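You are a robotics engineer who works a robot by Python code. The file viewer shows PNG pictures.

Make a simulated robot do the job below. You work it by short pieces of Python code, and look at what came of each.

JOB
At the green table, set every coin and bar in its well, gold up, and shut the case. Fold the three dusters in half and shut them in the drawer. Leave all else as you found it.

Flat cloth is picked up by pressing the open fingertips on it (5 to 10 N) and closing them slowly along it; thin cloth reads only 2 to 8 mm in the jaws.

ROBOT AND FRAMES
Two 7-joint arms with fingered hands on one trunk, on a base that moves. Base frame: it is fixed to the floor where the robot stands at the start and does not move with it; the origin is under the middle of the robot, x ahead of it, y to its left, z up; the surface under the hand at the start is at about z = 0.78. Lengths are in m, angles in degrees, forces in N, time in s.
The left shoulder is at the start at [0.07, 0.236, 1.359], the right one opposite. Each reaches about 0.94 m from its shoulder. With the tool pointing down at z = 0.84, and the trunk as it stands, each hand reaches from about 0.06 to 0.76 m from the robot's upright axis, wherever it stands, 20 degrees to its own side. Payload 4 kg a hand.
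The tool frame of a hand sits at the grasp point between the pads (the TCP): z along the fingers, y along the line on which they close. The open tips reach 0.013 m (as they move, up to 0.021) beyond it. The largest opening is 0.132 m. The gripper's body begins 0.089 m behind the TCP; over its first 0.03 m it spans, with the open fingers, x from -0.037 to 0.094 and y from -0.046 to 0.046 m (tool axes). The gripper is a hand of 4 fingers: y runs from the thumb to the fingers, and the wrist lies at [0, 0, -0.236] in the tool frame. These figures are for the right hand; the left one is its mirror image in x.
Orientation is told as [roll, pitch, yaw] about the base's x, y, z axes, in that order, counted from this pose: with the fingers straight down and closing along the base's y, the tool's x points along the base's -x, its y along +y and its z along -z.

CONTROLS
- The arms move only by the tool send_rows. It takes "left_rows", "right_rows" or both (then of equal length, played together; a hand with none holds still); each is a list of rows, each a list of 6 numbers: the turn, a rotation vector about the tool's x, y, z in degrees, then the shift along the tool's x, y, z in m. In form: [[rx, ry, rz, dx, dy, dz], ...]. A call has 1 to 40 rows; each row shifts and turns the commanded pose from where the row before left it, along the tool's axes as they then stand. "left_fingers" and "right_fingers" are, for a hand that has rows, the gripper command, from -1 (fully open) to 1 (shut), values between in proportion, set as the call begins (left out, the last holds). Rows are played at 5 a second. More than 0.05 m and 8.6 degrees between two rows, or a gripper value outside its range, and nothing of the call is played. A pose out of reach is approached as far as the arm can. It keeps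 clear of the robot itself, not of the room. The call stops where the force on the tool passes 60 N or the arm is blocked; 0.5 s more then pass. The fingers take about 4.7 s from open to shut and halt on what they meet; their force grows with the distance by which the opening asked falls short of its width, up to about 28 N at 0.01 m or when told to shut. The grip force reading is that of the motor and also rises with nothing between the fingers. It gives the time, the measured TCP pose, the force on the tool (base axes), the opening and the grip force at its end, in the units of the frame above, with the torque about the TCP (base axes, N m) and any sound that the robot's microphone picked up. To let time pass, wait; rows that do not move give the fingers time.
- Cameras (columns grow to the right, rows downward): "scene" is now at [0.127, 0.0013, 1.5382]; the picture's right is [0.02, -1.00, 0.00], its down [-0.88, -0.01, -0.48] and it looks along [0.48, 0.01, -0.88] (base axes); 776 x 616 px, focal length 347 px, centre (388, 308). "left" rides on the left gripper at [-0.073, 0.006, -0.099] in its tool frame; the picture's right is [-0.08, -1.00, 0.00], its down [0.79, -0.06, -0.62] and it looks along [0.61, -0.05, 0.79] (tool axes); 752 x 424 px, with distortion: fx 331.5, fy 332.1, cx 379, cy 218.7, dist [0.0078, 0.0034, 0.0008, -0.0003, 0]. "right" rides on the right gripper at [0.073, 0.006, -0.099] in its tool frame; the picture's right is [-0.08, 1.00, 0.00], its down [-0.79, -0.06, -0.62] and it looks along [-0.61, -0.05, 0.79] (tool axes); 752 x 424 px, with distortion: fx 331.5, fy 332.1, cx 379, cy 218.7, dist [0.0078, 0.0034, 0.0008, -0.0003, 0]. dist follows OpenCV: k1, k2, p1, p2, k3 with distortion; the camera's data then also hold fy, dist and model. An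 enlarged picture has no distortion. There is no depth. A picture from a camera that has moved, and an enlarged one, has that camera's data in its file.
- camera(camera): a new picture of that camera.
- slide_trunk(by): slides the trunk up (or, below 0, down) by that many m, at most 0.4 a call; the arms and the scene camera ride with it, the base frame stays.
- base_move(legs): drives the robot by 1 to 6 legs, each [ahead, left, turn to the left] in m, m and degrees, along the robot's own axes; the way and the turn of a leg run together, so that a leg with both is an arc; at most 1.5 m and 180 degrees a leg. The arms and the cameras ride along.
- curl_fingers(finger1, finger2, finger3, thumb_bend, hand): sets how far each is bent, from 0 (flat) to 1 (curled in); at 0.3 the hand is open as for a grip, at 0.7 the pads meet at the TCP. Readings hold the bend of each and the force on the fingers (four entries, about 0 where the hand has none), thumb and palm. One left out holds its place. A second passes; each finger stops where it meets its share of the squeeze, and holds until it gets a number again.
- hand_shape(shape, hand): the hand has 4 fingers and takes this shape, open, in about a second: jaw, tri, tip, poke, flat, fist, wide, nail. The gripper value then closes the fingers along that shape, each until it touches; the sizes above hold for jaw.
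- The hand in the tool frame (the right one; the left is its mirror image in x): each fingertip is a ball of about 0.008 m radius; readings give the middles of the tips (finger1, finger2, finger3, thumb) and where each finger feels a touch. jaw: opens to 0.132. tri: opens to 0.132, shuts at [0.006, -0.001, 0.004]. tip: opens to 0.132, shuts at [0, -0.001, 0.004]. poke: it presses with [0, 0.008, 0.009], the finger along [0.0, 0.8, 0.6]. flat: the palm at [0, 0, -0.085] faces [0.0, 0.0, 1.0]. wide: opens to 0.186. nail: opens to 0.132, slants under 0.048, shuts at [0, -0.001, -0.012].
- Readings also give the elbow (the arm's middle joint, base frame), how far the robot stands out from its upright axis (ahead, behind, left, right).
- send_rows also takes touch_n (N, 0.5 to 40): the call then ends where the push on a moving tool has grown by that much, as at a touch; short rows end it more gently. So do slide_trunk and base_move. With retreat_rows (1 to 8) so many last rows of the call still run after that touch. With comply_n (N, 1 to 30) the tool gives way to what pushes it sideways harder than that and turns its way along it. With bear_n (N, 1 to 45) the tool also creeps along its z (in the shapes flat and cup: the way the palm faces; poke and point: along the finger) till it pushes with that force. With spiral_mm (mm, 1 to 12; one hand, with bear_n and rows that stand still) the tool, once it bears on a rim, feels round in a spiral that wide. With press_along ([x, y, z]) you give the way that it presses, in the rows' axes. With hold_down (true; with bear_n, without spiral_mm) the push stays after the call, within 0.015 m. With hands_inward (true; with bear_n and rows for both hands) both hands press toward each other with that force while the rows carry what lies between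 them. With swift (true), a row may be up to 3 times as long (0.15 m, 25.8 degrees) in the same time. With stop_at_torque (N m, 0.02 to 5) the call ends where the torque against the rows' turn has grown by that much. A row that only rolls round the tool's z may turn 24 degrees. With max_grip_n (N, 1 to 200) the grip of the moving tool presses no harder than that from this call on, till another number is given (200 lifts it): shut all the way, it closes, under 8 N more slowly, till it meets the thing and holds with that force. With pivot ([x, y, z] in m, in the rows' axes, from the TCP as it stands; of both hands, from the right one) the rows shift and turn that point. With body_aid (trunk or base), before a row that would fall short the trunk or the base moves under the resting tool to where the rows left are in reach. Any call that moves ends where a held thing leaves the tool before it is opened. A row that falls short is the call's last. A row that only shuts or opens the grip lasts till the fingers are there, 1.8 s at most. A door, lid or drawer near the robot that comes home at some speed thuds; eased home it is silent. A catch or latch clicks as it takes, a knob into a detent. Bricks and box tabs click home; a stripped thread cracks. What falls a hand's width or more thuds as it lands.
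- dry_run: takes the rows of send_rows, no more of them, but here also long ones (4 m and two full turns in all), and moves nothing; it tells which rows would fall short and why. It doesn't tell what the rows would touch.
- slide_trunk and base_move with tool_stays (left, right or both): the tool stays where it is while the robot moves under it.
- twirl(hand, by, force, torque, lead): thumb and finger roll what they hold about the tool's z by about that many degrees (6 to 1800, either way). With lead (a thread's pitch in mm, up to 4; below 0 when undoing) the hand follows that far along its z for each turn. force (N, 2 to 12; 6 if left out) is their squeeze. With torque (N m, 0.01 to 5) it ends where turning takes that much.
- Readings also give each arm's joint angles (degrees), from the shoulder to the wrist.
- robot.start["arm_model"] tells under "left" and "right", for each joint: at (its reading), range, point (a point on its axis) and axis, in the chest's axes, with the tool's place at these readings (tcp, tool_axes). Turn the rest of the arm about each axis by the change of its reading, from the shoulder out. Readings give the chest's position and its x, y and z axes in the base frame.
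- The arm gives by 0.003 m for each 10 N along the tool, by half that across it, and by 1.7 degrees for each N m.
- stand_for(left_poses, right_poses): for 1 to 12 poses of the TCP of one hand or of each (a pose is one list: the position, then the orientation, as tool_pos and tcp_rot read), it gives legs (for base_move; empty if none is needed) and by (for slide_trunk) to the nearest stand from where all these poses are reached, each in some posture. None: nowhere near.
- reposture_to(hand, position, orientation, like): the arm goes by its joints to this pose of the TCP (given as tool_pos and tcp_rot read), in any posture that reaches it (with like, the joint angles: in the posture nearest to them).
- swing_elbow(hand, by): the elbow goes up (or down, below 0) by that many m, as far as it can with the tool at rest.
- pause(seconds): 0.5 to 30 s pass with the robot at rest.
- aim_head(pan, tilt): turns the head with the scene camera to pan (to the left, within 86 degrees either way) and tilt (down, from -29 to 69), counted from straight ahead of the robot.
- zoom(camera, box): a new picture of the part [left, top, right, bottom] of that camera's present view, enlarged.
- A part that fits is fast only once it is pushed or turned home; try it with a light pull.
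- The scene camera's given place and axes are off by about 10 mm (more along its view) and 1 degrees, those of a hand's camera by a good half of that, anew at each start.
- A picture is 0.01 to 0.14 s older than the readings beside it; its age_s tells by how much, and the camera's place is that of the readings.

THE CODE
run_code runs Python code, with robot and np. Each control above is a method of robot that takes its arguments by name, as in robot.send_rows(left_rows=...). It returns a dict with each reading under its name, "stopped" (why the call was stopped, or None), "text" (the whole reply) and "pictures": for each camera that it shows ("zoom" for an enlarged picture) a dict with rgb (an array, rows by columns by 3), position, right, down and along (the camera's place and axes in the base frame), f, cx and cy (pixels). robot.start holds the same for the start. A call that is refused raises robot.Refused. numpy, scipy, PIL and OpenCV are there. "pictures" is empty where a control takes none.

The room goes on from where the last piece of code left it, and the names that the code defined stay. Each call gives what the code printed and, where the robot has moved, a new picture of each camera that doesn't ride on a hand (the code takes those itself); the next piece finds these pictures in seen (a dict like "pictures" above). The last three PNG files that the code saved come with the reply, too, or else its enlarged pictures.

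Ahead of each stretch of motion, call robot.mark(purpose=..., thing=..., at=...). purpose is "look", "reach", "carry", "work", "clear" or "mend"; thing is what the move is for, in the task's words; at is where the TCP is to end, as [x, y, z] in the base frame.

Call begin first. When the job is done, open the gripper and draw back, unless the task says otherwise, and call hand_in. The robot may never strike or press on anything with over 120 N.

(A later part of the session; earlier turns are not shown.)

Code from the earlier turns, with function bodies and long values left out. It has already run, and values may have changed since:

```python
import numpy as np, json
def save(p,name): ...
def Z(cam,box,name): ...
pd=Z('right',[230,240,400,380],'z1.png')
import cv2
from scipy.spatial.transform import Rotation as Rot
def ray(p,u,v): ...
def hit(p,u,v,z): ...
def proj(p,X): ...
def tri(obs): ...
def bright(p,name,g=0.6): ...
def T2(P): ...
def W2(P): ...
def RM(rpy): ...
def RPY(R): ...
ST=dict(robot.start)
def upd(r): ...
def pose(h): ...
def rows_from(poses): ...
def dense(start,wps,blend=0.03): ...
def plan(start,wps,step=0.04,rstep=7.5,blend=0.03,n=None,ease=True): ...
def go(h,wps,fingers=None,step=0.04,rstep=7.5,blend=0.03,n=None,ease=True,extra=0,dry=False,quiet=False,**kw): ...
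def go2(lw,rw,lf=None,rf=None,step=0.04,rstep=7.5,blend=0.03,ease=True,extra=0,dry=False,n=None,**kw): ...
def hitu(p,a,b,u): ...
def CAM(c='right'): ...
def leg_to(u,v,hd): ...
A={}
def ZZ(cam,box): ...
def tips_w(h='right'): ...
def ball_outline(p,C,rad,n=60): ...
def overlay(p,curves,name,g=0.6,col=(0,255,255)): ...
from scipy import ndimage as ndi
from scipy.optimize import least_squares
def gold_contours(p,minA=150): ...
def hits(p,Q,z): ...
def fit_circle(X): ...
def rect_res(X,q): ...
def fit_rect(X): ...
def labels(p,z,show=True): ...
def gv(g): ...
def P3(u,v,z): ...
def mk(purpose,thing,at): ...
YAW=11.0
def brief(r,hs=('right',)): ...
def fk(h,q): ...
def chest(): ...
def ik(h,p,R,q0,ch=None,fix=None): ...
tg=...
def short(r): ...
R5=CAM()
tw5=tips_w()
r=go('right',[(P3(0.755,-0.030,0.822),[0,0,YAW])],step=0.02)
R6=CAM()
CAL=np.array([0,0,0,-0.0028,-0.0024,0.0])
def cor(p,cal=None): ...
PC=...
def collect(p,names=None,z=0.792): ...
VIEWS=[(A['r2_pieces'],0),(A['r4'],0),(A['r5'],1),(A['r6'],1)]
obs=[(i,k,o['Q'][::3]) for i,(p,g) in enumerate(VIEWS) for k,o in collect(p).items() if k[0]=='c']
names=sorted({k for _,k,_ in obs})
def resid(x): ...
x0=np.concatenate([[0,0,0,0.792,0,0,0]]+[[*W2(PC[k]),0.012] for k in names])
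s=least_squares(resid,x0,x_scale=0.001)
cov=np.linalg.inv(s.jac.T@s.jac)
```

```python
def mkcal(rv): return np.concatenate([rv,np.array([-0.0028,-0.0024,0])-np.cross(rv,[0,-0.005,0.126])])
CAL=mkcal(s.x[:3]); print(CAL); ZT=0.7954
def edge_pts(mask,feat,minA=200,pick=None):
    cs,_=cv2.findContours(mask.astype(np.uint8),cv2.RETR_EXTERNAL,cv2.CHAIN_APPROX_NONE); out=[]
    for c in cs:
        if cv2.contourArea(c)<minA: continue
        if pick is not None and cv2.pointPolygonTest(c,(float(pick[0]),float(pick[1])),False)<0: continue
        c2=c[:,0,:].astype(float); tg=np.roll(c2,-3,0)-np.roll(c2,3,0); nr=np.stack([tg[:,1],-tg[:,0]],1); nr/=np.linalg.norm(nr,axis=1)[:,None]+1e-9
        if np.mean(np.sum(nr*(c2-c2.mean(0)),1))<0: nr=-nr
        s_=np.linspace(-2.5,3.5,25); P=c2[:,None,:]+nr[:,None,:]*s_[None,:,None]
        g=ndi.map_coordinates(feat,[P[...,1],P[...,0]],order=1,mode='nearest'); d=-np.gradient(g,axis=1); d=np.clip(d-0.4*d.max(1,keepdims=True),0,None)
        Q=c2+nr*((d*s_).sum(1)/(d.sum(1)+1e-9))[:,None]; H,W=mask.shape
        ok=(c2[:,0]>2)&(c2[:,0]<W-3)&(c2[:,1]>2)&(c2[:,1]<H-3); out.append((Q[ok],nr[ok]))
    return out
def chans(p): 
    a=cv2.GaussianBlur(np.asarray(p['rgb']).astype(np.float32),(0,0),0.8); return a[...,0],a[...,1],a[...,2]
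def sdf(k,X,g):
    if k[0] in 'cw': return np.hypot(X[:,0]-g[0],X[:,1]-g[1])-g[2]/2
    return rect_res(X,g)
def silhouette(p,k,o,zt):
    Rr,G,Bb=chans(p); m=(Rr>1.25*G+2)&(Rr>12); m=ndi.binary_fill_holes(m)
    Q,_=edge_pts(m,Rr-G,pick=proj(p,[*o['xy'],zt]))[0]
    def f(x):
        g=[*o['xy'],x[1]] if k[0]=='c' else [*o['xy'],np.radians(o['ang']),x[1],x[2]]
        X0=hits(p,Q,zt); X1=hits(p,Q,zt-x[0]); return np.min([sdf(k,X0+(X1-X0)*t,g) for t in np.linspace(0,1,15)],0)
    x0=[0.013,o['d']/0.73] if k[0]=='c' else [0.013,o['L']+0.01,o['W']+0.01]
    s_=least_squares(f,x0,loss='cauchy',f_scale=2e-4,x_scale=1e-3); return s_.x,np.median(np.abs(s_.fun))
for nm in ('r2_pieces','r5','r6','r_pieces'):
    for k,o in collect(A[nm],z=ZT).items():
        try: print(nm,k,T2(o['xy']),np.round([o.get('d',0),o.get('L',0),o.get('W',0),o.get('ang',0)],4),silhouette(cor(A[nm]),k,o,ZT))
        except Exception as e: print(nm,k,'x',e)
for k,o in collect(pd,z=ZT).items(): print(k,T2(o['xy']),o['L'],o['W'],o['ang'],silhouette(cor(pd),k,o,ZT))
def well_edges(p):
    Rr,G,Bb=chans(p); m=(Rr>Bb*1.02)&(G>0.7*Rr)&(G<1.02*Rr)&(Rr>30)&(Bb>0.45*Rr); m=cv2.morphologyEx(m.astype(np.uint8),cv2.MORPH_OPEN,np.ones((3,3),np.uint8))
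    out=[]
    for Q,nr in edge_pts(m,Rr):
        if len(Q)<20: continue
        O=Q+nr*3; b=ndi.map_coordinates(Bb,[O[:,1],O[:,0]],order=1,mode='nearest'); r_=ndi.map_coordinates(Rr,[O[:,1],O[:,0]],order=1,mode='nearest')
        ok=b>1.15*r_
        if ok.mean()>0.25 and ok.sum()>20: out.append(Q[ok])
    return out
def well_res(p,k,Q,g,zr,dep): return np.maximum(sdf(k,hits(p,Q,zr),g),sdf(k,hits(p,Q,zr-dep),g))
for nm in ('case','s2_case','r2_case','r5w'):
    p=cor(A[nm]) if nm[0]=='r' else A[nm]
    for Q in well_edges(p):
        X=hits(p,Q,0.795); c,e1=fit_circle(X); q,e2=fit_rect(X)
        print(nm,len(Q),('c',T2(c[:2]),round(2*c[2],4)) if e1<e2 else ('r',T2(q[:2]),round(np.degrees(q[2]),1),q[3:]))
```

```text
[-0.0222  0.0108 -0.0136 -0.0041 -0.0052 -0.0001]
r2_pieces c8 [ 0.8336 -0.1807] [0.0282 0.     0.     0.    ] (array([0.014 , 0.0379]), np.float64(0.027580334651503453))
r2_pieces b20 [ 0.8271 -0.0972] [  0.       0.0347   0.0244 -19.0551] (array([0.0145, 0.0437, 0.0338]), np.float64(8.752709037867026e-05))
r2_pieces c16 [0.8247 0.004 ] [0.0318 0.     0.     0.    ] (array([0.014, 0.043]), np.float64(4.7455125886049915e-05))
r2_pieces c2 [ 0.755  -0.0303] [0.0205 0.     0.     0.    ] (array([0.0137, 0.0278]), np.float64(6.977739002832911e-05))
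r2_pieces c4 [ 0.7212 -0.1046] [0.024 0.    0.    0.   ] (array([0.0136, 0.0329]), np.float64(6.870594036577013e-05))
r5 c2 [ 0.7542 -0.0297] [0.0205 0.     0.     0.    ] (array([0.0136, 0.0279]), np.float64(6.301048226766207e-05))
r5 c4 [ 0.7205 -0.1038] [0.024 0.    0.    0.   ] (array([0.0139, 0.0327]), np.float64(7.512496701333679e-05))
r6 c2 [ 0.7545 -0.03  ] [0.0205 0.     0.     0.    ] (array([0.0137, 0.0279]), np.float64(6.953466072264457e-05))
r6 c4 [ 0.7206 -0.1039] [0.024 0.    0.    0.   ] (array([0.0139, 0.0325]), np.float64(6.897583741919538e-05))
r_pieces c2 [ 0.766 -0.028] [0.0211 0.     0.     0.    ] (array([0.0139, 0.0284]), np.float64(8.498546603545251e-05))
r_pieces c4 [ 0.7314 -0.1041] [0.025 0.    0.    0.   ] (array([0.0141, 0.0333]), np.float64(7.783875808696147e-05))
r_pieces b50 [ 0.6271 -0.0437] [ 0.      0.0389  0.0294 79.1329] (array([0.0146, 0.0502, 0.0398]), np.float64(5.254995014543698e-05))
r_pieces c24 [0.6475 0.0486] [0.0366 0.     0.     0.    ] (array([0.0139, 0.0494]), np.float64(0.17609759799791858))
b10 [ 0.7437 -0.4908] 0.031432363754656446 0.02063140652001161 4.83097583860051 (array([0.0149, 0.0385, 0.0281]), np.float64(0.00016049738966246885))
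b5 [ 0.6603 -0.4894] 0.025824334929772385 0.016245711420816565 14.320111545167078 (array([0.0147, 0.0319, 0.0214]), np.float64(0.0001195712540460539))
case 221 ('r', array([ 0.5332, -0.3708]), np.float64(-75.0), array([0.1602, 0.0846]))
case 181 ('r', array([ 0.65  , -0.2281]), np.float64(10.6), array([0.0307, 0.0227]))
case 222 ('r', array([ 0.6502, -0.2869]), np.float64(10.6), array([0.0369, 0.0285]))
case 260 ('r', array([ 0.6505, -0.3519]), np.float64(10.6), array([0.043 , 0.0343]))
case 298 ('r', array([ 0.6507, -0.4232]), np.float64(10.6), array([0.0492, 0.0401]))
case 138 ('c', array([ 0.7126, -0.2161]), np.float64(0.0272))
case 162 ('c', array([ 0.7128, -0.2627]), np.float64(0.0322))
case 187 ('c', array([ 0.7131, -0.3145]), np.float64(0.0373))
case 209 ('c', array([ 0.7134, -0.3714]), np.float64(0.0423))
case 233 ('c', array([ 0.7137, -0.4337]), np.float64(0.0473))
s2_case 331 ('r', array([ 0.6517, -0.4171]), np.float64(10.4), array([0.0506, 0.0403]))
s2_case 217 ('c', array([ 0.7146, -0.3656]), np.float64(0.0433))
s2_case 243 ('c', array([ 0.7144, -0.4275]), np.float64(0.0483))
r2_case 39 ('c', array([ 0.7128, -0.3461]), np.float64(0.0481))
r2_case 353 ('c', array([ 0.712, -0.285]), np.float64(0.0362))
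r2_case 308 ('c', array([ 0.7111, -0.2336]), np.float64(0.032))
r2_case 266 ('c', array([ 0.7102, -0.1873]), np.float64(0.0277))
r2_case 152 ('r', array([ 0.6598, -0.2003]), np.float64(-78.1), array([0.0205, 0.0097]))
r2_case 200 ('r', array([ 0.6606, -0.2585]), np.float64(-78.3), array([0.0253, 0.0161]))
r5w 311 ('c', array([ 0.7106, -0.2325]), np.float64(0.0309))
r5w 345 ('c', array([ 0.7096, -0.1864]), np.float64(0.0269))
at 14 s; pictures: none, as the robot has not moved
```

```python
DIM=dict(c2=0.028,c4=0.033,c8=0.038,c16=0.043,c24=0.048,b5=(0.032,0.022),b10=(0.038,0.028),b20=(0.044,0.034),b50=(0.050,0.040))
WN=list(DIM)
LAY={'c2':(0,0),'c4':(0,-0.0466),'c8':(0,-0.0984),'c16':(0,-0.1553),'c24':(0,-0.2176),'b5':(-0.0625,-0.0125),'b10':(-0.0625,-0.0713),'b20':(-0.0625,-0.1363),'b50':(-0.0625,-0.2076)}
def wellg(k,cs,cl,lay=None):
    a,b=(lay or LAY)[k]; c,s_=np.cos(cs[2]),np.sin(cs[2]); x,y=cs[0]+c*a-s_*b,cs[1]+s_*a+c*b
    return [x,y,DIM[k]+2*cl] if k[0]=='c' else [x,y,cs[2],DIM[k][0]+2*cl,DIM[k][1]+2*cl]
def assign(p,cs,zr,tol=0.006):
    out=[]
    for Q in well_edges(p):
        e={k:np.median(np.abs(well_res(p,k,Q,wellg(k,cs,0.001),zr,0.006))) for k in WN}; k=min(e,key=e.get)
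        if e[k]<tol: out.append((k,Q[::2]))
    return out
cs_h=[*W2([0.710,-0.187]),np.radians(11.3)]
sets=[(A['case'],[*W2([0.7126,-0.2161]),np.radians(11.2)],1),(A['s2_case'],[*W2([0.7135,-0.21]),np.radians(11.2)],2),(cor(A['r2_case']),cs_h,0),(cor(A['r5w']),cs_h,0)]
ob=[(p,g,assign(p,c,0.797)) for p,c,g in sets]; print([[k for k,_ in o[2]] for o in ob])
def unpack(x):
    lay={'c2':(0,0)}; 
    for i,k in enumerate(WN[1:5]): lay[k]=(0,x[15+i])
    for i,k in enumerate(WN[5:]): lay[k]=(x[14],x[19+i])
    return lay
def res2(x):
    lay=unpack(x); out=[]
    for p,g,oo in ob:
        cs=x[4*g:4*g+3]; zr=x[4*g+3]
        for k,Q in oo: out.append(well_res(p,k,Q,wellg(k,cs,x[12],lay),zr,x[13]))
    return np.concatenate(out)
x0=np.array([*cs_h,0.797,*sets[0][1],0.797,*sets[1][1],0.797,0.001,0.006,-0.0625]+[LAY[k][1] for k in WN[1:]])
s2=least_squares(res2,x0,loss='cauchy',f_scale=2e-4,x_scale=1e-3)
x=s2.x; print(T2(x[:2]),np.degrees(x[2]),x[3],'| scene z',x[7],x[11],np.degrees(x[6]),'| clearance',x[12],'depth',x[13],np.median(np.abs(s2.fun))); print(unpack(x))
```

```text
[['b5', 'b10', 'b20', 'b50', 'c2', 'c4', 'c8', 'c16', 'c24'], ['b50', 'c16', 'c24'], ['c16', 'c8', 'c4', 'c2', 'b5', 'b10'], ['c4', 'c2']]
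[ 0.7108 -0.1895] 12.227267995601386 0.7936105258903308 | scene z 0.7942686360481872 0.795401913369601 11.222359307623837 | clearance 0.0010242193068512077 depth 0.004105347457988502 0.00014639561906056725
{'c2': (0, 0), 'c4': (0, np.float64(-0.04709908136780506)), 'c8': (0, np.float64(-0.09938459954395698)), 'c16': (0, np.float64(-0.15647339756227405)), 'c24': (0, np.float64(-0.21860524786699734)), 'b5': (np.float64(-0.06295425258233103), np.float64(-0.012237576551184558)), 'b10': (np.float64(-0.06295425258233103), np.float64(-0.07130177699534654)), 'b20': (np.float64(-0.06295425258233103), np.float64(-0.13650744532924453)), 'b50': (np.float64(-0.06295425258233103), np.float64(-0.2081739045373743))}
at 14 s; pictures: none, as the robot has not moved
```

```python
LAY=unpack(s2.x); CS=s2.x[:3].copy(); ZR=float(s2.x[3]); DEP=float(s2.x[13]); CL=0.001
def grip(h='right',n=8,val=1.0,rows=1):
    r=upd(robot.send_rows(**{h+'_rows':[[0.]*6]*rows,h+'_fingers':float(val)},max_grip_n=n)); brief(r,(h,)); print('  ff',r[h+'_finger forces'],r[h+'_fingertips']); return r
r=go('right',[(P3(0.7548,-0.030,0.7975),[0,0,YAW])],step=0.012)
r=grip()
A['h1']=ZZ('right',[290,130,480,237]); bright(A['h1'],'z1.png')
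```

```text
t 15.0 stopped: None
  right uvz [ 0.755  -0.0303  0.7985] rot [0.0, 0.0, 10.8] F [0.0, 0.0, 0.3] gap 0.046 grip 0.0 elb [ 0.483 -0.239  1.033] q [15.7, -3.7, -32.5, 79.8, 47.3, -97.2, -89.6]
  !! right joints allow a turn about the tool's z of: [290.0, -180.0]
t 16.9 stopped: None
  right uvz [ 0.7547 -0.0296  0.7982] rot [0.0, 0.0, 10.8] F [0.2, -0.2, 1.0] gap 0.023 grip 7.7 elb [ 0.483 -0.239  1.033] q [15.7, -3.8, -32.5, 79.7, 47.3, -97.1, -89.5]
  !! right joints allow a turn about the tool's z of: [290.0, -180.0]
  ff [0.0, 7.1, 0.0, 0.0, 7.2, 0.0] [[0.0231, 0.0915, -0.0043], [-0.0005, 0.0179, 0.0052], [-0.0228, 0.09, -0.0025], [-0.0006, -0.0208, 0.0026]]
at 17 s; pictures: scene, z1.png
```

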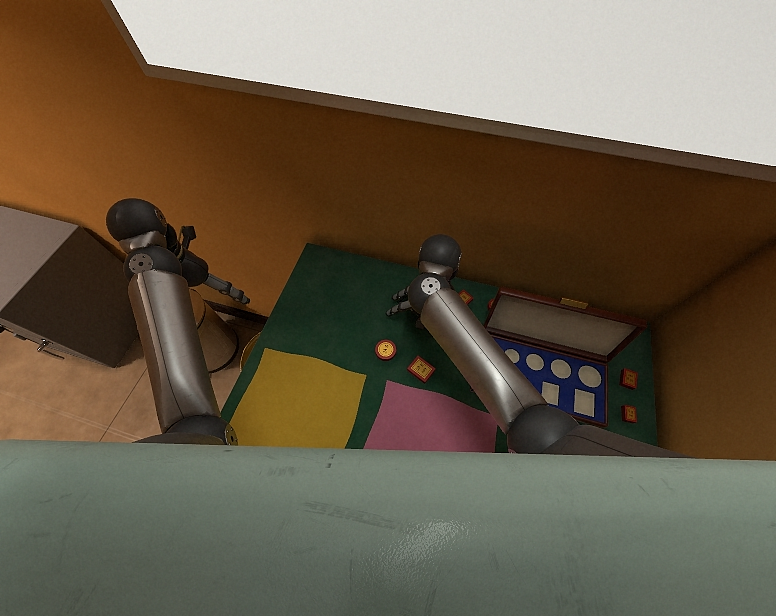

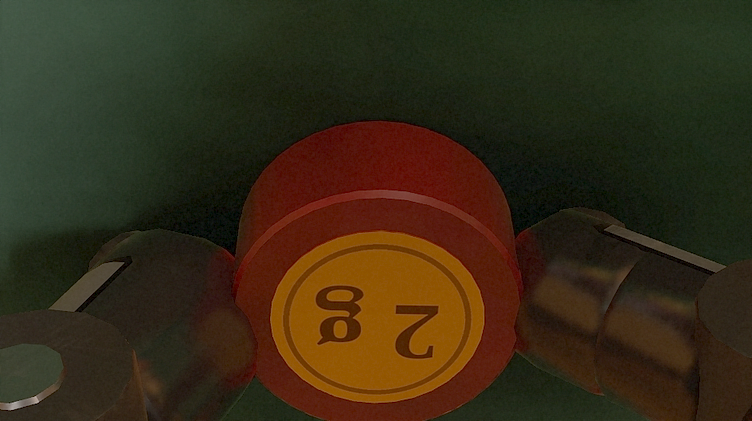

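```python
def totool(p,h='right'):
    """picture with its (corrected) camera given in the tool frame"""
    q=cor(p); t,R=pose(h); q['position']=R.T@(q['position']-t)
    for k in ('right','down','along'): q[k]=R.T@q[k]
    return q
def plane_pts(p,Q,c,Rp,off=0.0):
    q=dict(p); q['position']=Rp.T@(p['position']-c)
    for k in ('right','down','along'): q[k]=Rp.T@p[k]
    return hits(q,Q,off)
LAB=dict(c2=0.0205,c4=0.0242,c8=0.028,c16=0.0317,c24=0.0354)
def held(p,k,verbose=True,ang0=None):
    """pose of the held piece in the base frame (corrected camera): centre of top, R"""
    pc_=cor(p); t,R=pose('right'); c0=t+np.array([0,0,-0.002]); px=proj(pc_,c0)
    Qs=gold_contours(p); Qs=[Q for Q in Qs if len(Q)>30]; Q=min(Qs,key=lambda Q:np.linalg.norm(Q.mean(0)-px))
    X=hits(pc_,Q,c0[2])
    if k[0]=='c': c,_=fit_circle(X); a0=0
    else: c,_=fit_rect(X); a0=c[2]
    Rr,G,Bb=chans(p); m=ndi.binary_fill_holes((Rr>1.7*G+2)&(Rr>1.7*Bb)&(Rr>10)|(cv2.fillPoly(np.zeros(Rr.shape,np.uint8),[cv2.convexHull(Q.astype(np.int32))],1)>0))
    S,nr=edge_pts(m,Rr-np.maximum(G,Bb)*1.3,pick=Q.mean(0))[0]; S=S[::2]
    def f(x,parts=False):
        Rp=Rot.from_rotvec([x[3],x[4],0]).as_matrix()@Rot.from_rotvec([0,0,x[5]]).as_matrix()
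        gl=[0,0,LAB[k]] if k[0]=='c' else [0,0,0,*LAB[k]]; gp=[0,0,DIM[k]] if k[0]=='c' else [0,0,0,*DIM[k]]
        e1=sdf(k,plane_pts(pc_,Q,x[:3],Rp),gl); X0=plane_pts(pc_,S,x[:3],Rp); X1=plane_pts(pc_,S,x[:3],Rp,-0.014)
        e2=np.min([sdf(k,X0+(X1-X0)*t_,gp) for t_ in np.linspace(0,1,12)],0)
        if parts: return Rp,e1,e2
        return np.concatenate([e1,e2,[(x[5]*1e-3 if k[0]=='c' else 0)]])
    s_=least_squares(f,[c[0],c[1],c0[2],0,0,a0],loss='cauchy',f_scale=1e-4,x_scale=[1e-3]*3+[0.05]*3); Rp,e1,e2=f(s_.x,True)
    top=s_.x[:3]; bot=top-0.014*Rp[:,2]
    if verbose: print('held',k,'top-tcp uvz',T2(top-t),'bot uvz',T2(bot),'normal uv deg',np.degrees(T2(Rp[:,2])[:2]).round(1),'ang',round(np.degrees(s_.x[5]),1),'res',np.median(np.abs(e1)).round(5),np.median(np.abs(e2)).round(5))
    return dict(top=top,bot=bot,R=Rp,ang=np.degrees(s_.x[5]))
H0=held(A['h1'],'c2')
w=np.array(wellg('c2',CS,CL)[:2]); off=H0['bot']-pose('right')[0]
tgt=np.array([*w,ZR+0.012])-off
mk('carry','2 g coin',np.array([*w,ZR-0.003])-off)
p0=pose('right')[0]
r=go('right',[(p0+[0,0,0.04],None),(tgt+[0,0,0.016],[0,0,YAW]),(tgt,[0,0,YAW])],step=0.025,blend=0.02)
print(r['right_finger forces'])
R7=CAM(); save(R7,'r.png'); A['h2']=ZZ('right',[270,110,500,250]); bright(A['h2'],'z1.png')
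H1=held(A['h2'],'c2')
```

```text
held c2 top-tcp uvz [ 0.0004 -0.0002 -0.0035] bot uvz [ 0.7545 -0.0295  0.7807] normal uv deg [ 2.7 -1.2] ang -0.0 res 0.00162 0.00437
t 17.9 stopped: stopped in row 3 (right hand): the held thing left the tool; the commanded pose is now the measured one
  right uvz [ 0.7482 -0.0533  0.8369] rot [0.1, -0.1, 10.9] F [0.3, 0.1, -0.3] gap 0.0075 grip 0.0 elb [ 0.493 -0.277  1.03 ] q [15.7, 3.2, -36.6, 90.1, 48.0, -105.9, -86.7]
  !! right joints allow a turn about the tool's z of: [280.0, -130.0]
  !! stopped in row 3 (right hand): the held thing left the tool; the commanded pose is now the measured one
[0.0, 0.1, 0.1, 0.1, 0.1, 0.1]
held c2 top-tcp uvz [-0.0261  0.0222 -0.0426] bot uvz [ 0.7215 -0.0313  0.7803] normal uv deg [2.1 0.6] ang -0.0 res 2e-05 2e-05
at 18 s; pictures: scene, r.png, z1.png
```

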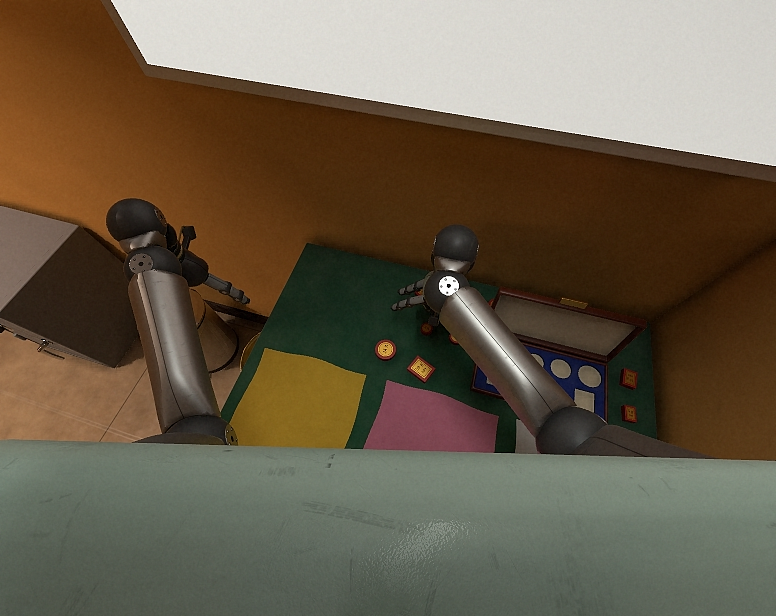

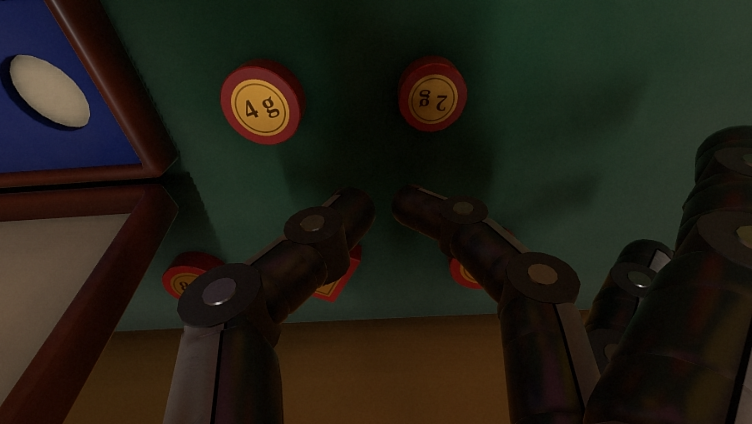

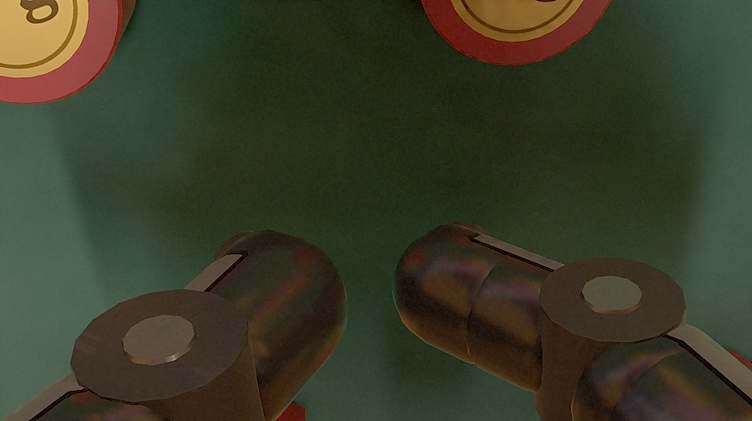

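```python
A['r7']=ZZ('right',[190,20,510,200]); save(A['r7'],'z1.png')
A['r7w']=ZZ('right',[0,0,250,200])
PC['c2b']=(0.7215,-0.0313)
VIEWS=[(A['r2_pieces'],0),(A['r4'],1),(A['r5'],2),(A['r6'],3),(A['r7'],4),(A['h1'],5)]
obs=[(i,k,o['Q'][::2]) for i,(p,g) in enumerate(VIEWS) for k,o in collect(p,z=0.795).items() if (k[0]=='c' or i==0)]
print([(i,k,len(Q)) for i,k,Q in obs])
names=sorted({k for _,k,_ in obs}); NV=len(VIEWS)
def jitter(p,d):
    q=dict(p); M=Rot.from_rotvec(d[3:]).as_matrix(); q['position']=p['position']+d[:3]
    for k in ('right','down','along'): q[k]=M@p[k]
    return q
def resid(x):
    cal=mkcal(x[:3]); z=x[3]; out=[]; J=x[7:7+6*NV].reshape(NV,6); b=7+6*NV
    ps=[jitter(cor(p,cal),J[i]) for i,(p,g) in enumerate(VIEWS)]
    for i,k,Q in obs:
        j=b+5*names.index(k); X=hits(ps[i],Q,z)
        if i<2: X=X+np.array([x[4],x[5],0])
        g=x[j:j+5].copy()
        if k=='c2b': g[2]=x[b+5*names.index('c2')+2]
        e=sdf(k,X,g)-x[6]/ps[i]['f']
        out.append(e*ps[i]['f']/0.15/0.25/np.sqrt(len(Q)/12))
    out+= [x[:3]/0.015,x[4:6]/0.002,[x[6]/0.03],(J[:,:3]/3e-4).ravel(),(J[:,3:]/0.002).ravel(),(x[b:]-x0[b:])/1.0]
    return np.concatenate(out)
x0=np.concatenate([[0,0,0,0.795,0,0,0],np.zeros(6*NV)]+[([*W2(PC[k]),0.025,0,0] if k[0]=='c' else [*W2(PC[k]),-0.34,0.0345,0.0245]) for k in names])
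s=least_squares(resid,x0,x_scale=0.001,loss='soft_l1'); cov=np.linalg.inv(s.jac.T@s.jac); sd=np.sqrt(np.diag(cov))
print(np.degrees(s.x[:3]),np.degrees(sd[:3]),s.x[3:7],sd[3:7],s.cost)
for j,k in enumerate(names): print(k,T2(s.x[7+6*NV+5*j:][:2]),s.x[7+6*NV+5*j+2:][:3])
print(s.x[7:7+6*NV].reshape(NV,6)*1000)
```

```text
[(0, 'c8', 75), (0, 'b20', 103), (0, 'c16', 95), (0, 'c2', 79), (0, 'c4', 100), (1, 'c16', 56), (1, 'c2', 120), (1, 'c4', 132), (2, 'c2', 121), (2, 'c4', 167), (3, 'c2', 121), (3, 'c4', 163), (4, 'c4', 176), (4, 'c2b', 164), (5, 'c2', 118)]
[-0.2206 -0.5393  0.5517] [0.1025 0.4258 0.5389] [ 0.7958 -0.      0.0011  0.0183] [0.001  0.0005 0.0005 0.0251] 158.74364312011315
b20 [ 0.8223 -0.0984] [-0.3646  0.0337  0.0239]
c16 [0.8232 0.0016] [0.0311 0.     0.    ]
c2 [ 0.7539 -0.03  ] [0.0202 0.     0.    ]
c2b [ 0.7213 -0.0307] [ 0.025 -0.     0.   ]
c4 [ 0.7183 -0.1029] [ 0.0238  0.     -0.    ]
c8 [ 0.826  -0.1808] [0.0275 0.     0.    ]
[[  0.0903   0.2896   0.1341   1.2829   1.1193   0.2585]
 [ -0.0905  -0.2372   0.0013  -0.9951  -0.1601   0.1484]
 [  0.4713   0.3315  -0.0933   0.6578  -1.2168  -0.236 ]
 [  0.0745   0.1134  -0.1936  -0.5897  -0.2941   0.9386]
 [ -0.0254  -0.0545  -0.2099  -0.4503   0.6657  -0.1823]
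 [-15.7366  -2.1847  20.6073   0.1691  -0.1932  -1.2188]]
at 18 s; pictures: z1.png
```

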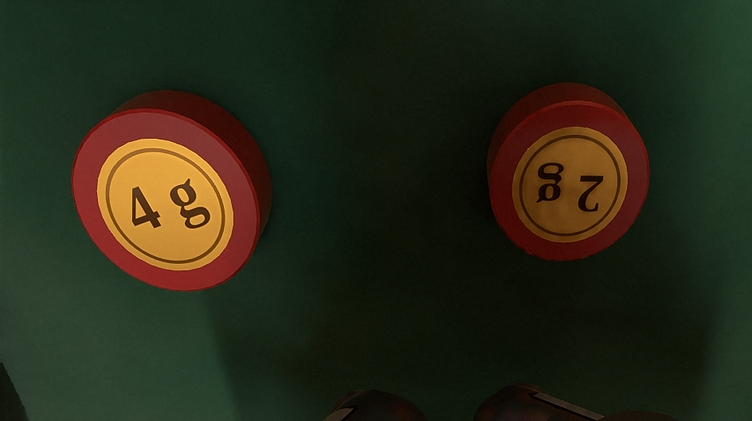

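```python
def gold_contours(p,minA=150):
    Rr,G,Bb=chans(p); Rr=Rr+1; f=G/Rr
    blob=((Rr>1.18*G)&(Rr>1.6*Bb)&(Rr>14)).astype(np.uint8); blob=cv2.morphologyEx(blob,cv2.MORPH_OPEN,np.ones((3,3),np.uint8))
    yel=(G-Bb)/Rr
    m=((yel>0.22)&(blob>0)&(Rr>30)).astype(np.uint8); m=cv2.morphologyEx(m,cv2.MORPH_OPEN,np.ones((2,2),np.uint8)); m=cv2.morphologyEx(m,cv2.MORPH_CLOSE,np.ones((3,3),np.uint8))
    red=(yel<0.14)&(f<0.45)&(Rr>14)
    out=[]
    for c in cv2.findContours(m,cv2.RETR_EXTERNAL,cv2.CHAIN_APPROX_NONE)[0]:
        hull=cv2.convexHull(c)
        if cv2.contourArea(hull)<minA: continue
        M=np.zeros(m.shape,np.uint8); cv2.fillPoly(M,[hull],1)
        ring=(cv2.dilate(M,np.ones((9,9),np.uint8))-cv2.dilate(M,np.ones((5,5),np.uint8)))>0
        if not ring.any() or red[ring].mean()<0.4: continue
        Q,nr=edge_pts(M,G,minA=1)[0]
        if len(Q)<20: continue
        O=Q+nr*3; ok=ndi.map_coordinates(red.astype(float),[O[:,1],O[:,0]],order=1,mode='constant')>0.5
        out.append(Q[ok])
    return out
def bundle():
    global obs,names,NV,x0,s
    obs=[(i,k,o['Q'][::2]) for i,(p,g) in enumerate(VIEWS) for k,o in collect(p,z=0.795).items() if (k[0]=='c' or i==0)]
    print([(i,k,len(Q)) for i,k,Q in obs]); names=sorted({k for _,k,_ in obs}); NV=len(VIEWS)
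    x0=np.concatenate([[0,0,0,0.795,0,0,0],np.zeros(6*NV)]+[([*W2(PC[k]),0.025,0,0] if k[0]=='c' else [*W2(PC[k]),-0.34,0.0345,0.0245]) for k in names])
    s=least_squares(resid,x0,x_scale=0.001,loss='soft_l1'); cov=np.linalg.inv(s.jac.T@s.jac); sd=np.sqrt(np.diag(cov))
    print(np.degrees(s.x[:3]),np.degrees(sd[:3]),s.x[3:7],sd[3:7],s.cost)
    for j,k in enumerate(names): print(k,T2(s.x[7+6*NV+5*j:][:2]),s.x[7+6*NV+5*j+2:][:3])
    print(s.x[7:7+6*NV].reshape(NV,6)*1000)
bundle()
overlay(A['h1'],gold_contours(A['h1']),'z1.png')
```

```text
[(0, 'b20', 104), (0, 'c16', 96), (0, 'c2', 80), (0, 'c4', 107), (1, 'c2', 121), (1, 'c4', 135), (2, 'c2', 122), (2, 'c4', 168), (3, 'c2', 122), (3, 'c4', 163), (4, 'c4', 189), (4, 'c2b', 164), (5, 'c2', 216)]
[-0.1751 -0.1439 -0.0078] [0.1006 0.3708 0.4736] [ 0.7963 -0.      0.0009  0.0044] [0.0007 0.0004 0.0004 0.0224] 21.398946366945424
b20 [ 0.8226 -0.0975] [-0.3524  0.0337  0.0239]
c16 [0.8222 0.0024] [ 0.031 -0.    -0.   ]
c2 [ 0.7534 -0.03  ] [ 0.0202 -0.     -0.    ]
c2b [ 0.7209 -0.0311] [0.025 0.    0.   ]
c4 [ 0.7188 -0.1031] [0.0238 0.     0.    ]
[[ 0.0813  0.1501  0.0454  1.9387 -0.4224  0.5759]
 [-0.0814 -0.1266  0.1005 -0.7058  0.0594  0.1315]
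 [ 0.3512  0.2259 -0.0456  0.5976 -1.7592 -0.2129]
 [-0.1257  0.0952 -0.0053 -0.7142  0.3124  0.5089]
 [-0.0634 -0.0675 -0.0588 -0.4848  0.4779 -0.287 ]
 [-0.0508 -0.3331 -0.0323 -0.1802  0.9372 -0.7566]]
at 18 s; pictures: z1.png
```

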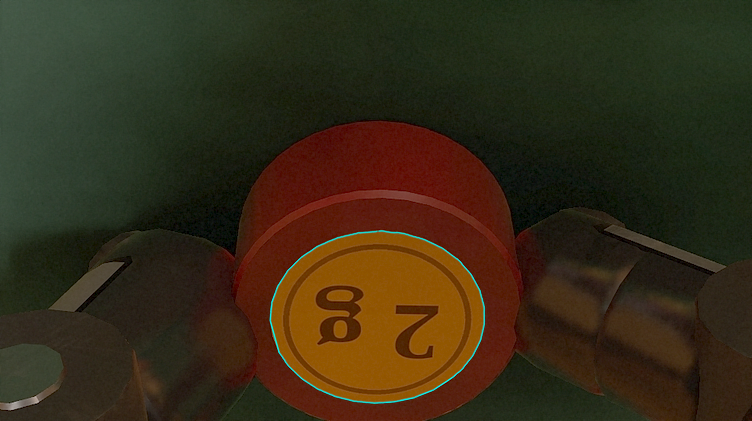

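```python
CAL=mkcal(s.x[:3]); ZT=0.7963; ZTAB=ZT-0.014
LAB=dict({k:0.72*DIM[k] for k in WN[:5]})
PC['c2']=PC.pop('c2b')
mk('mend','2 g coin',P3(0.715,-0.031,0.797))
r=upd(robot.hand_shape(shape='tri',hand='right')); print(r['right_fingertips'])
r=go('right',[(P3(0.715,-0.031,0.822),[0,0,YAW])],fingers=gv(0.05),step=0.005,extra=4)
print(r['right_fingertips'],r['right_bend'])
R8=CAM(); tw=tips_w(); A['r8']=ZZ('right',[230,60,550,260]); p=cor(A['r8'])
overlay(A['r8'],[ball_outline(p,tw[i],0.0095 if i==3 else 0.008) for i in (0,1,3)],'z1.png',0.5)
print({k:T2(o['xy']) for k,o in collect(A['r8'],z=ZT).items()})
```

```text
[[0.0235, 0.0758, 0.0049], [0.0001, 0.0687, 0.0071], [-0.0225, 0.0984, -0.0093], [0.0004, -0.0673, 0.0079]]
t 21.9 stopped: None
  right uvz [ 0.7151 -0.031   0.8222] rot [0.0, 0.1, 10.9] F [0.1, -0.3, -0.1] gap 0.0505 grip 0.2 elb [ 0.477 -0.274  1.026] q [13.5, 2.3, -40.9, 90.6, 48.6, -104.0, -82.7]
  !! right joints allow a turn about the tool's z of: [270.0, -140.0]
[[0.0229, 0.0332, 0.0048], [-0.0004, 0.0326, 0.0052], [-0.0232, 0.1038, -0.0119], [-0.0007, -0.0356, 0.0049]] [0.55, 0.55, 0.01, 0.55]
{'c4': array([ 0.7187, -0.1033]), 'c2': array([ 0.7208, -0.0315])}
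at 22 s; pictures: scene, z1.png
```

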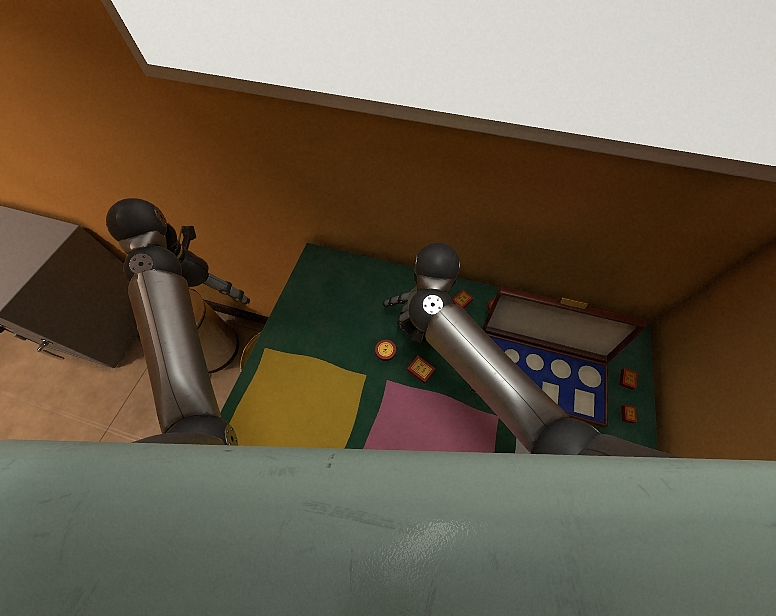

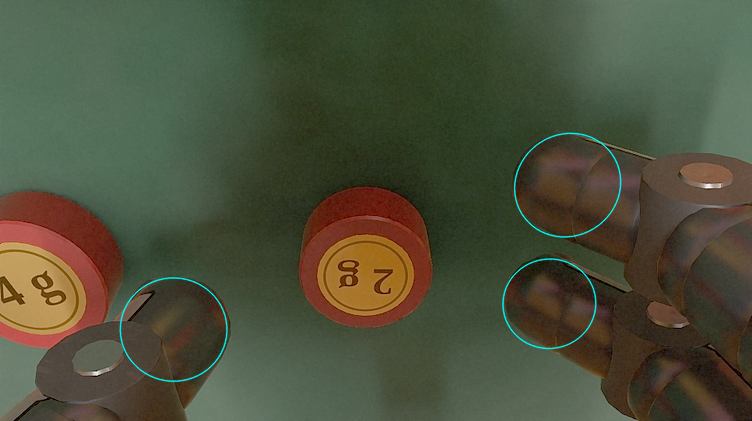

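```python
def brief(r,hs=('right',)):
    print('t',r.get('time'),'stopped:',r.get('stopped'))
    for h in hs:
        print(' ',h,'uvz',T2(r[h+'_tool_pos']),'rot',r[h+'_tcp_rot'],'F',r[h+'_force'],'gap',r[h+'_finger_gap'],'grip',r[h+'_grip_force'],'elb',np.round(T2(r[h+'_elbow']),3),'q',r[h+'_joint angles'])
    for ln in r['text'].split('\n'):
        k=ln.split(':')[0]
        if k not in robot.start and not k.startswith(('left_','right_')) and ln.strip() and 'joints allow' not in ln: print('  !!',ln)
r=go('right',[(P3(0.7258,-0.0315,0.812),[0,0,YAW]),(P3(0.7258,-0.0315,0.7995),[0,0,YAW])],fingers=gv(0.04),step=0.008)
r=upd(robot.send_rows(right_rows=[[0,0,0,0,0,0.0008]]*12,touch_n=1.0)); brief(r); print(r['right_finger forces'],r['right_fingertips'])
A['h3']=ZZ('right',[270,110,500,250]); bright(A['h3'],'z1.png')
```

```text
t 23.2 stopped: None
  right uvz [ 0.7261 -0.0317  0.7992] rot [0.0, 0.1, 10.8] F [0.2, -0.3, 0.2] gap 0.0408 grip 0.1 elb [ 0.469 -0.257  1.025] q [12.6, -1.0, -36.3, 85.5, 47.0, -99.0, -85.6]
t 24.4 stopped: stopped in row 4 (right hand): the force on the tool changed by as much as was asked; the commanded pose now lies on the row's line, as far along as the tool got
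  right uvz [ 0.726  -0.0315  0.7983] rot [0.0, 0.0, 10.9] F [0.0, -0.1, 0.5] gap 0.0405 grip 0.0 elb [ 0.469 -0.257  1.025] q [12.4, -1.1, -36.2, 85.4, 46.9, -98.8, -85.6]
  !! stopped in row 4 (right hand): the force on the tool changed by as much as was asked; the commanded pose now lies on the row's line, as far along as the tool got
[0.0, 0.2, 0.0, 0.1, 0.0, 0.1] [[0.0234, 0.0279, 0.0053], [-0.0003, 0.0285, 0.0051], [-0.023, 0.1035, -0.0129], [-0.0009, -0.0297, 0.0038]]
at 24 s; pictures: scene, z1.png
```

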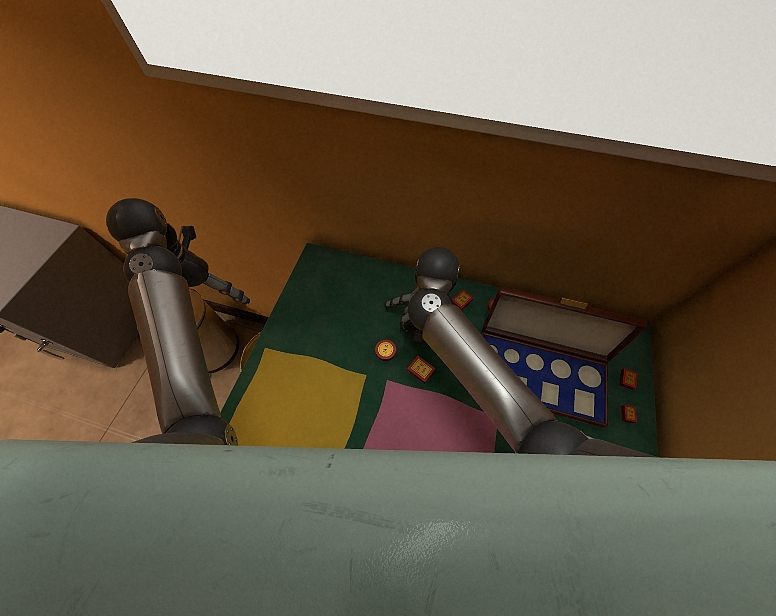

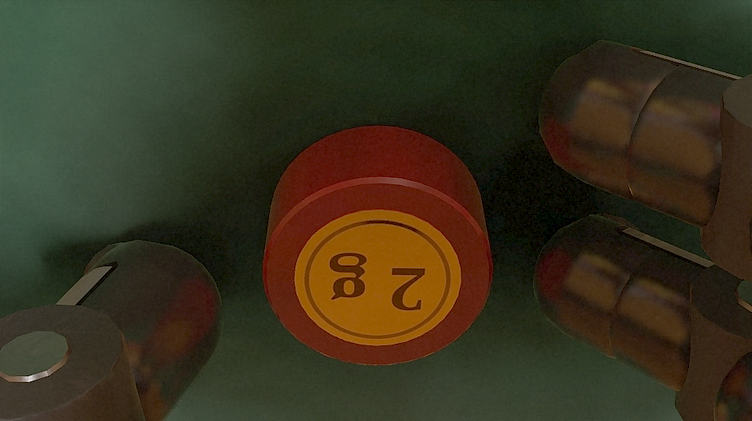

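```python
r=upd(robot.send_rows(right_rows=[[0.]*6]*5,bear_n=2)); brief(r); print(r['right_finger forces'],r['right_fingertips']); print([ (k,v) for k,v in r.items() if k.startswith('right') and k not in robot.start])
A['h4']=ZZ('right',[270,110,500,250]); tw=tips_w(); p=cor(A['h4'])
overlay(A['h4'],[ball_outline(p,tw[i],0.0095 if i==3 else 0.008) for i in (0,1,3)],'z1.png',0.5)
H=held(A['h4'],'c2')
```

```text
t 25.6 stopped: None
  right uvz [ 0.7264 -0.0312  0.7981] rot [0.1, 0.0, 10.8] F [-0.1, -0.5, 3.6] gap 0.0403 grip 0.1 elb [ 0.468 -0.256  1.025] q [12.4, -1.3, -35.9, 85.3, 46.8, -98.6, -85.7]
[1.4, 2.0, 0.0, 0.2, 0.0, 0.0] [[0.0238, 0.0259, 0.0048], [-0.0006, 0.0266, 0.0058], [-0.023, 0.1035, -0.0129], [-0.0009, -0.0297, 0.0038]]
[('right_mean force', [0.17, -0.07, 1.94]), ('right_touch', [[0.0228, 0.0275, 0.0141], [0.0004, 0.0266, 0.0141], None, None]), ("right joints allow a turn about the tool's z of", [280.0, -160.0])]
held c2 top-tcp uvz [-0.0048 -0.0003 -0.0021] bot uvz [ 0.7219 -0.0314  0.782 ] normal uv deg [-0.9 -0.1] ang -0.0 res 3e-05 0.0001
at 26 s; pictures: scene, z1.png
```

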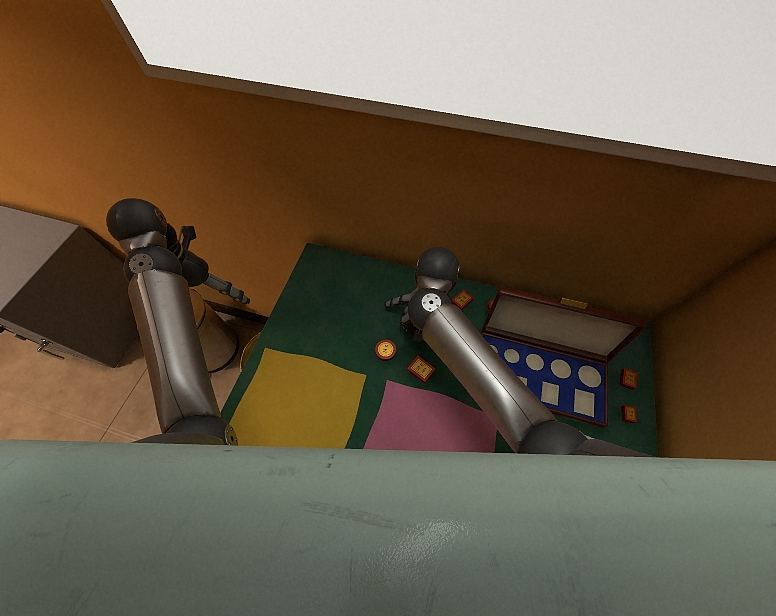

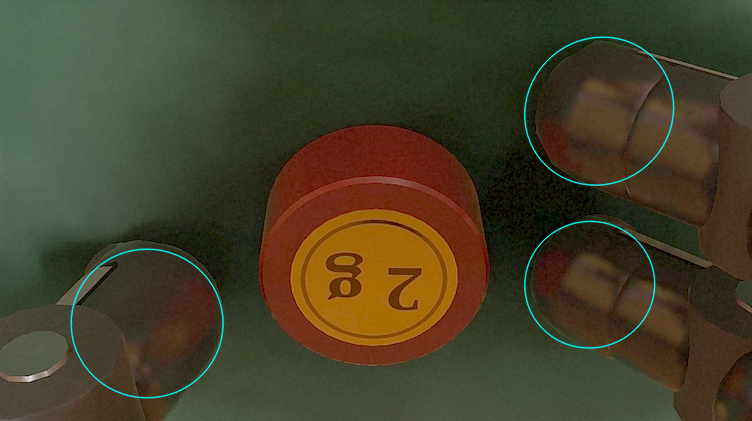

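```python
CAL[5]-=0.0023; ZT=0.798; ZTAB=0.784
r=upd(robot.send_rows(right_rows=[[0,0,0,0,0,-0.002]])); brief(r)
r=grip(n=4); print(r.get('right_touch'))
A['h5']=ZZ('right',[270,110,500,250]); bright(A['h5'],'z1.png'); H=held(A['h5'],'c2')
```

```text
t 26.1 stopped: None
  right uvz [ 0.7264 -0.0315  0.7992] rot [0.0, 0.0, 10.9] F [0.0, -0.2, 0.1] gap 0.0395 grip 0.0 elb [ 0.468 -0.258  1.025] q [12.5, -1.0, -36.3, 85.6, 46.8, -99.0, -85.5]
t 28.2 stopped: None
  right uvz [ 0.7264 -0.0316  0.7994] rot [0.0, 0.0, 10.9] F [0.0, -0.3, 0.5] gap 0.0195 grip 3.5 elb [ 0.468 -0.258  1.025] q [12.6, -1.0, -36.3, 85.6, 46.8, -99.0, -85.4]
  ff [1.5, 1.5, 0.1, 0.0, 3.1, 0.1] [[0.0231, 0.0094, 0.0057], [-0.0002, 0.0186, 0.0047], [-0.0224, 0.0972, -0.0089], [-0.0002, -0.0224, 0.0029]]
[[0.0176, 0.0061, 0.0047], [0.0002, 0.0107, 0.0051], None, [0.0032, -0.0154, 0.0027]]
held c2 top-tcp uvz [-0.0068 -0.0015 -0.0007] bot uvz [ 0.7194 -0.0331  0.7847] normal uv deg [1.  0.2] ang 0.0 res 2e-05 0.00873
at 28 s; pictures: scene, z1.png
```

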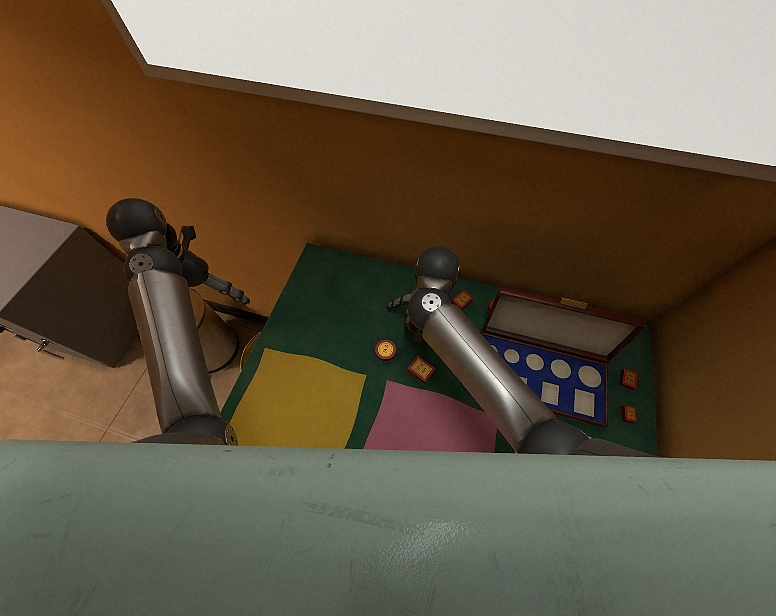

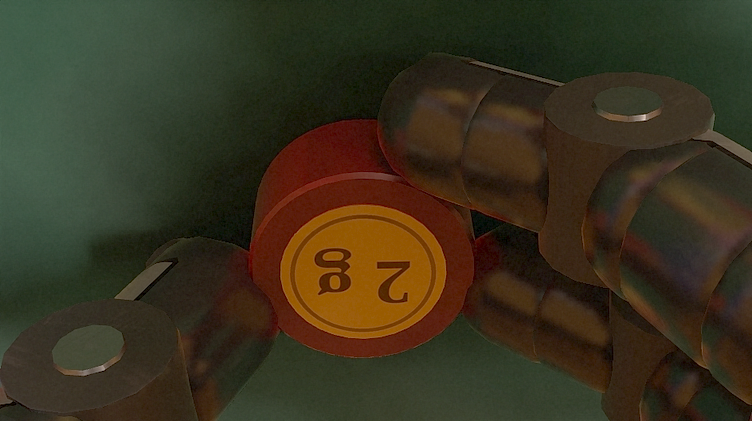

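```python
def fit_case(pics,cs0,zr0,fixz=False,tol=0.004,verbose=True):
    ob_=[(cor(p),assign(cor(p),cs0,zr0,tol)) for p in pics]
    def f(x): return np.concatenate([well_res(p,k,Q,wellg(k,x[:3],CL),zr0 if fixz else x[3],DEP) for p,oo in ob_ for k,Q in oo]+[[(x[3]-zr0)*0.05,(x[2]-cs0[2])*0.02]])
    s_=least_squares(f,[*cs0,zr0],loss='cauchy',f_scale=1.5e-4,x_scale=1e-3)
    if verbose: print('case',[[k for k,_ in oo] for _,oo in ob_],T2(s_.x[:2]),round(np.degrees(s_.x[2]),2),round(s_.x[3],4),'res',np.median(np.abs(s_.fun)).round(5))
    return s_.x[:3],s_.x[3]
ob=[(p,g,assign(p,c,0.797)) for p,c,g in [(A['case'],sets[0][1],1),(A['s2_case'],sets[1][1],2),(cor(A['r2_case']),cs_h,0),(cor(A['r5w']),cs_h,0),(cor(A['r7w']),cs_h,0)]]
s2=least_squares(res2,s2.x,loss='cauchy',f_scale=2e-4,x_scale=1e-3); x=s2.x
print(T2(x[:2]),np.degrees(x[2]),x[3],'| clearance',x[12],'depth',x[13],np.median(np.abs(s2.fun)))
LAY=unpack(x); CS=x[:3].copy(); ZR=float(x[3]); DEP=float(x[13]); print(LAY)
w=np.array(wellg('c2',CS,CL)[:2]); off=H['bot']-pose('right')[0]
tgt=np.array([*w,ZR+0.012])-off
mk('carry','2 g coin',np.array([*w,ZR-0.002])-off)
p0=pose('right')[0]
r=go('right',[(p0+[0,0,0.045],None),(tgt+[0,0,0.018],[0,0,YAW]),(tgt,[0,0,YAW])],step=0.02,blend=0.02)
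print(r['right_finger forces'],r.get('right_touch'))
R7=CAM(); save(R7,'r.png'); A['h6']=ZZ('right',[270,110,500,250]); bright(A['h6'],'z1.png')
H=held(A['h6'],'c2')
A['w6']=ZZ('right',[60,0,500,248]); fit_case([A['w6']],CS,ZR)
```

```text
[ 0.7056 -0.189 ] 10.959678714292851 0.7962342177488497 | clearance 0.0009970949597294413 depth 0.003939383534234772 0.00012968137616422779
{'c2': (0, 0), 'c4': (0, np.float64(-0.04700801307071605)), 'c8': (0, np.float64(-0.09922431024955214)), 'c16': (0, np.float64(-0.15652378886872062)), 'c24': (0, np.float64(-0.21875053886264195)), 'b5': (np.float64(-0.06307709154210558), np.float64(-0.012534432119374047)), 'b10': (np.float64(-0.06307709154210558), np.float64(-0.071531894829561)), 'b20': (np.float64(-0.06307709154210558), np.float64(-0.13662687005603968)), 'b50': (np.float64(-0.06307709154210558), np.float64(-0.2082858290387044))}
t 31.1 stopped: None
  right uvz [ 0.7128 -0.1879  0.8229] rot [0.1, -0.1, 10.9] F [0.2, -0.2, 0.0] gap 0.0198 grip 3.1 elb [ 0.425 -0.365  1.018] q [0.3, 13.4, -24.9, 106.2, 49.8, -106.0, -98.0]
[1.5, 1.2, 0.1, 0.0, 2.9, 0.0] [[0.0161, 0.0056, 0.0057], [0.0013, 0.0114, 0.0052], None, [0.0037, -0.0146, 0.0031]]
held c2 top-tcp uvz [-0.007  -0.0016 -0.0001] bot uvz [ 0.7055 -0.1894  0.8088] normal uv deg [1.2 0. ] ang -0.0 res 2e-05 0.00631
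case [['c16', 'c8', 'c4', 'b5', 'b10']] [ 0.7069 -0.1853] 11.09 0.7974 res 0.00011
at 31 s; pictures: scene, r.png, z1.png
```

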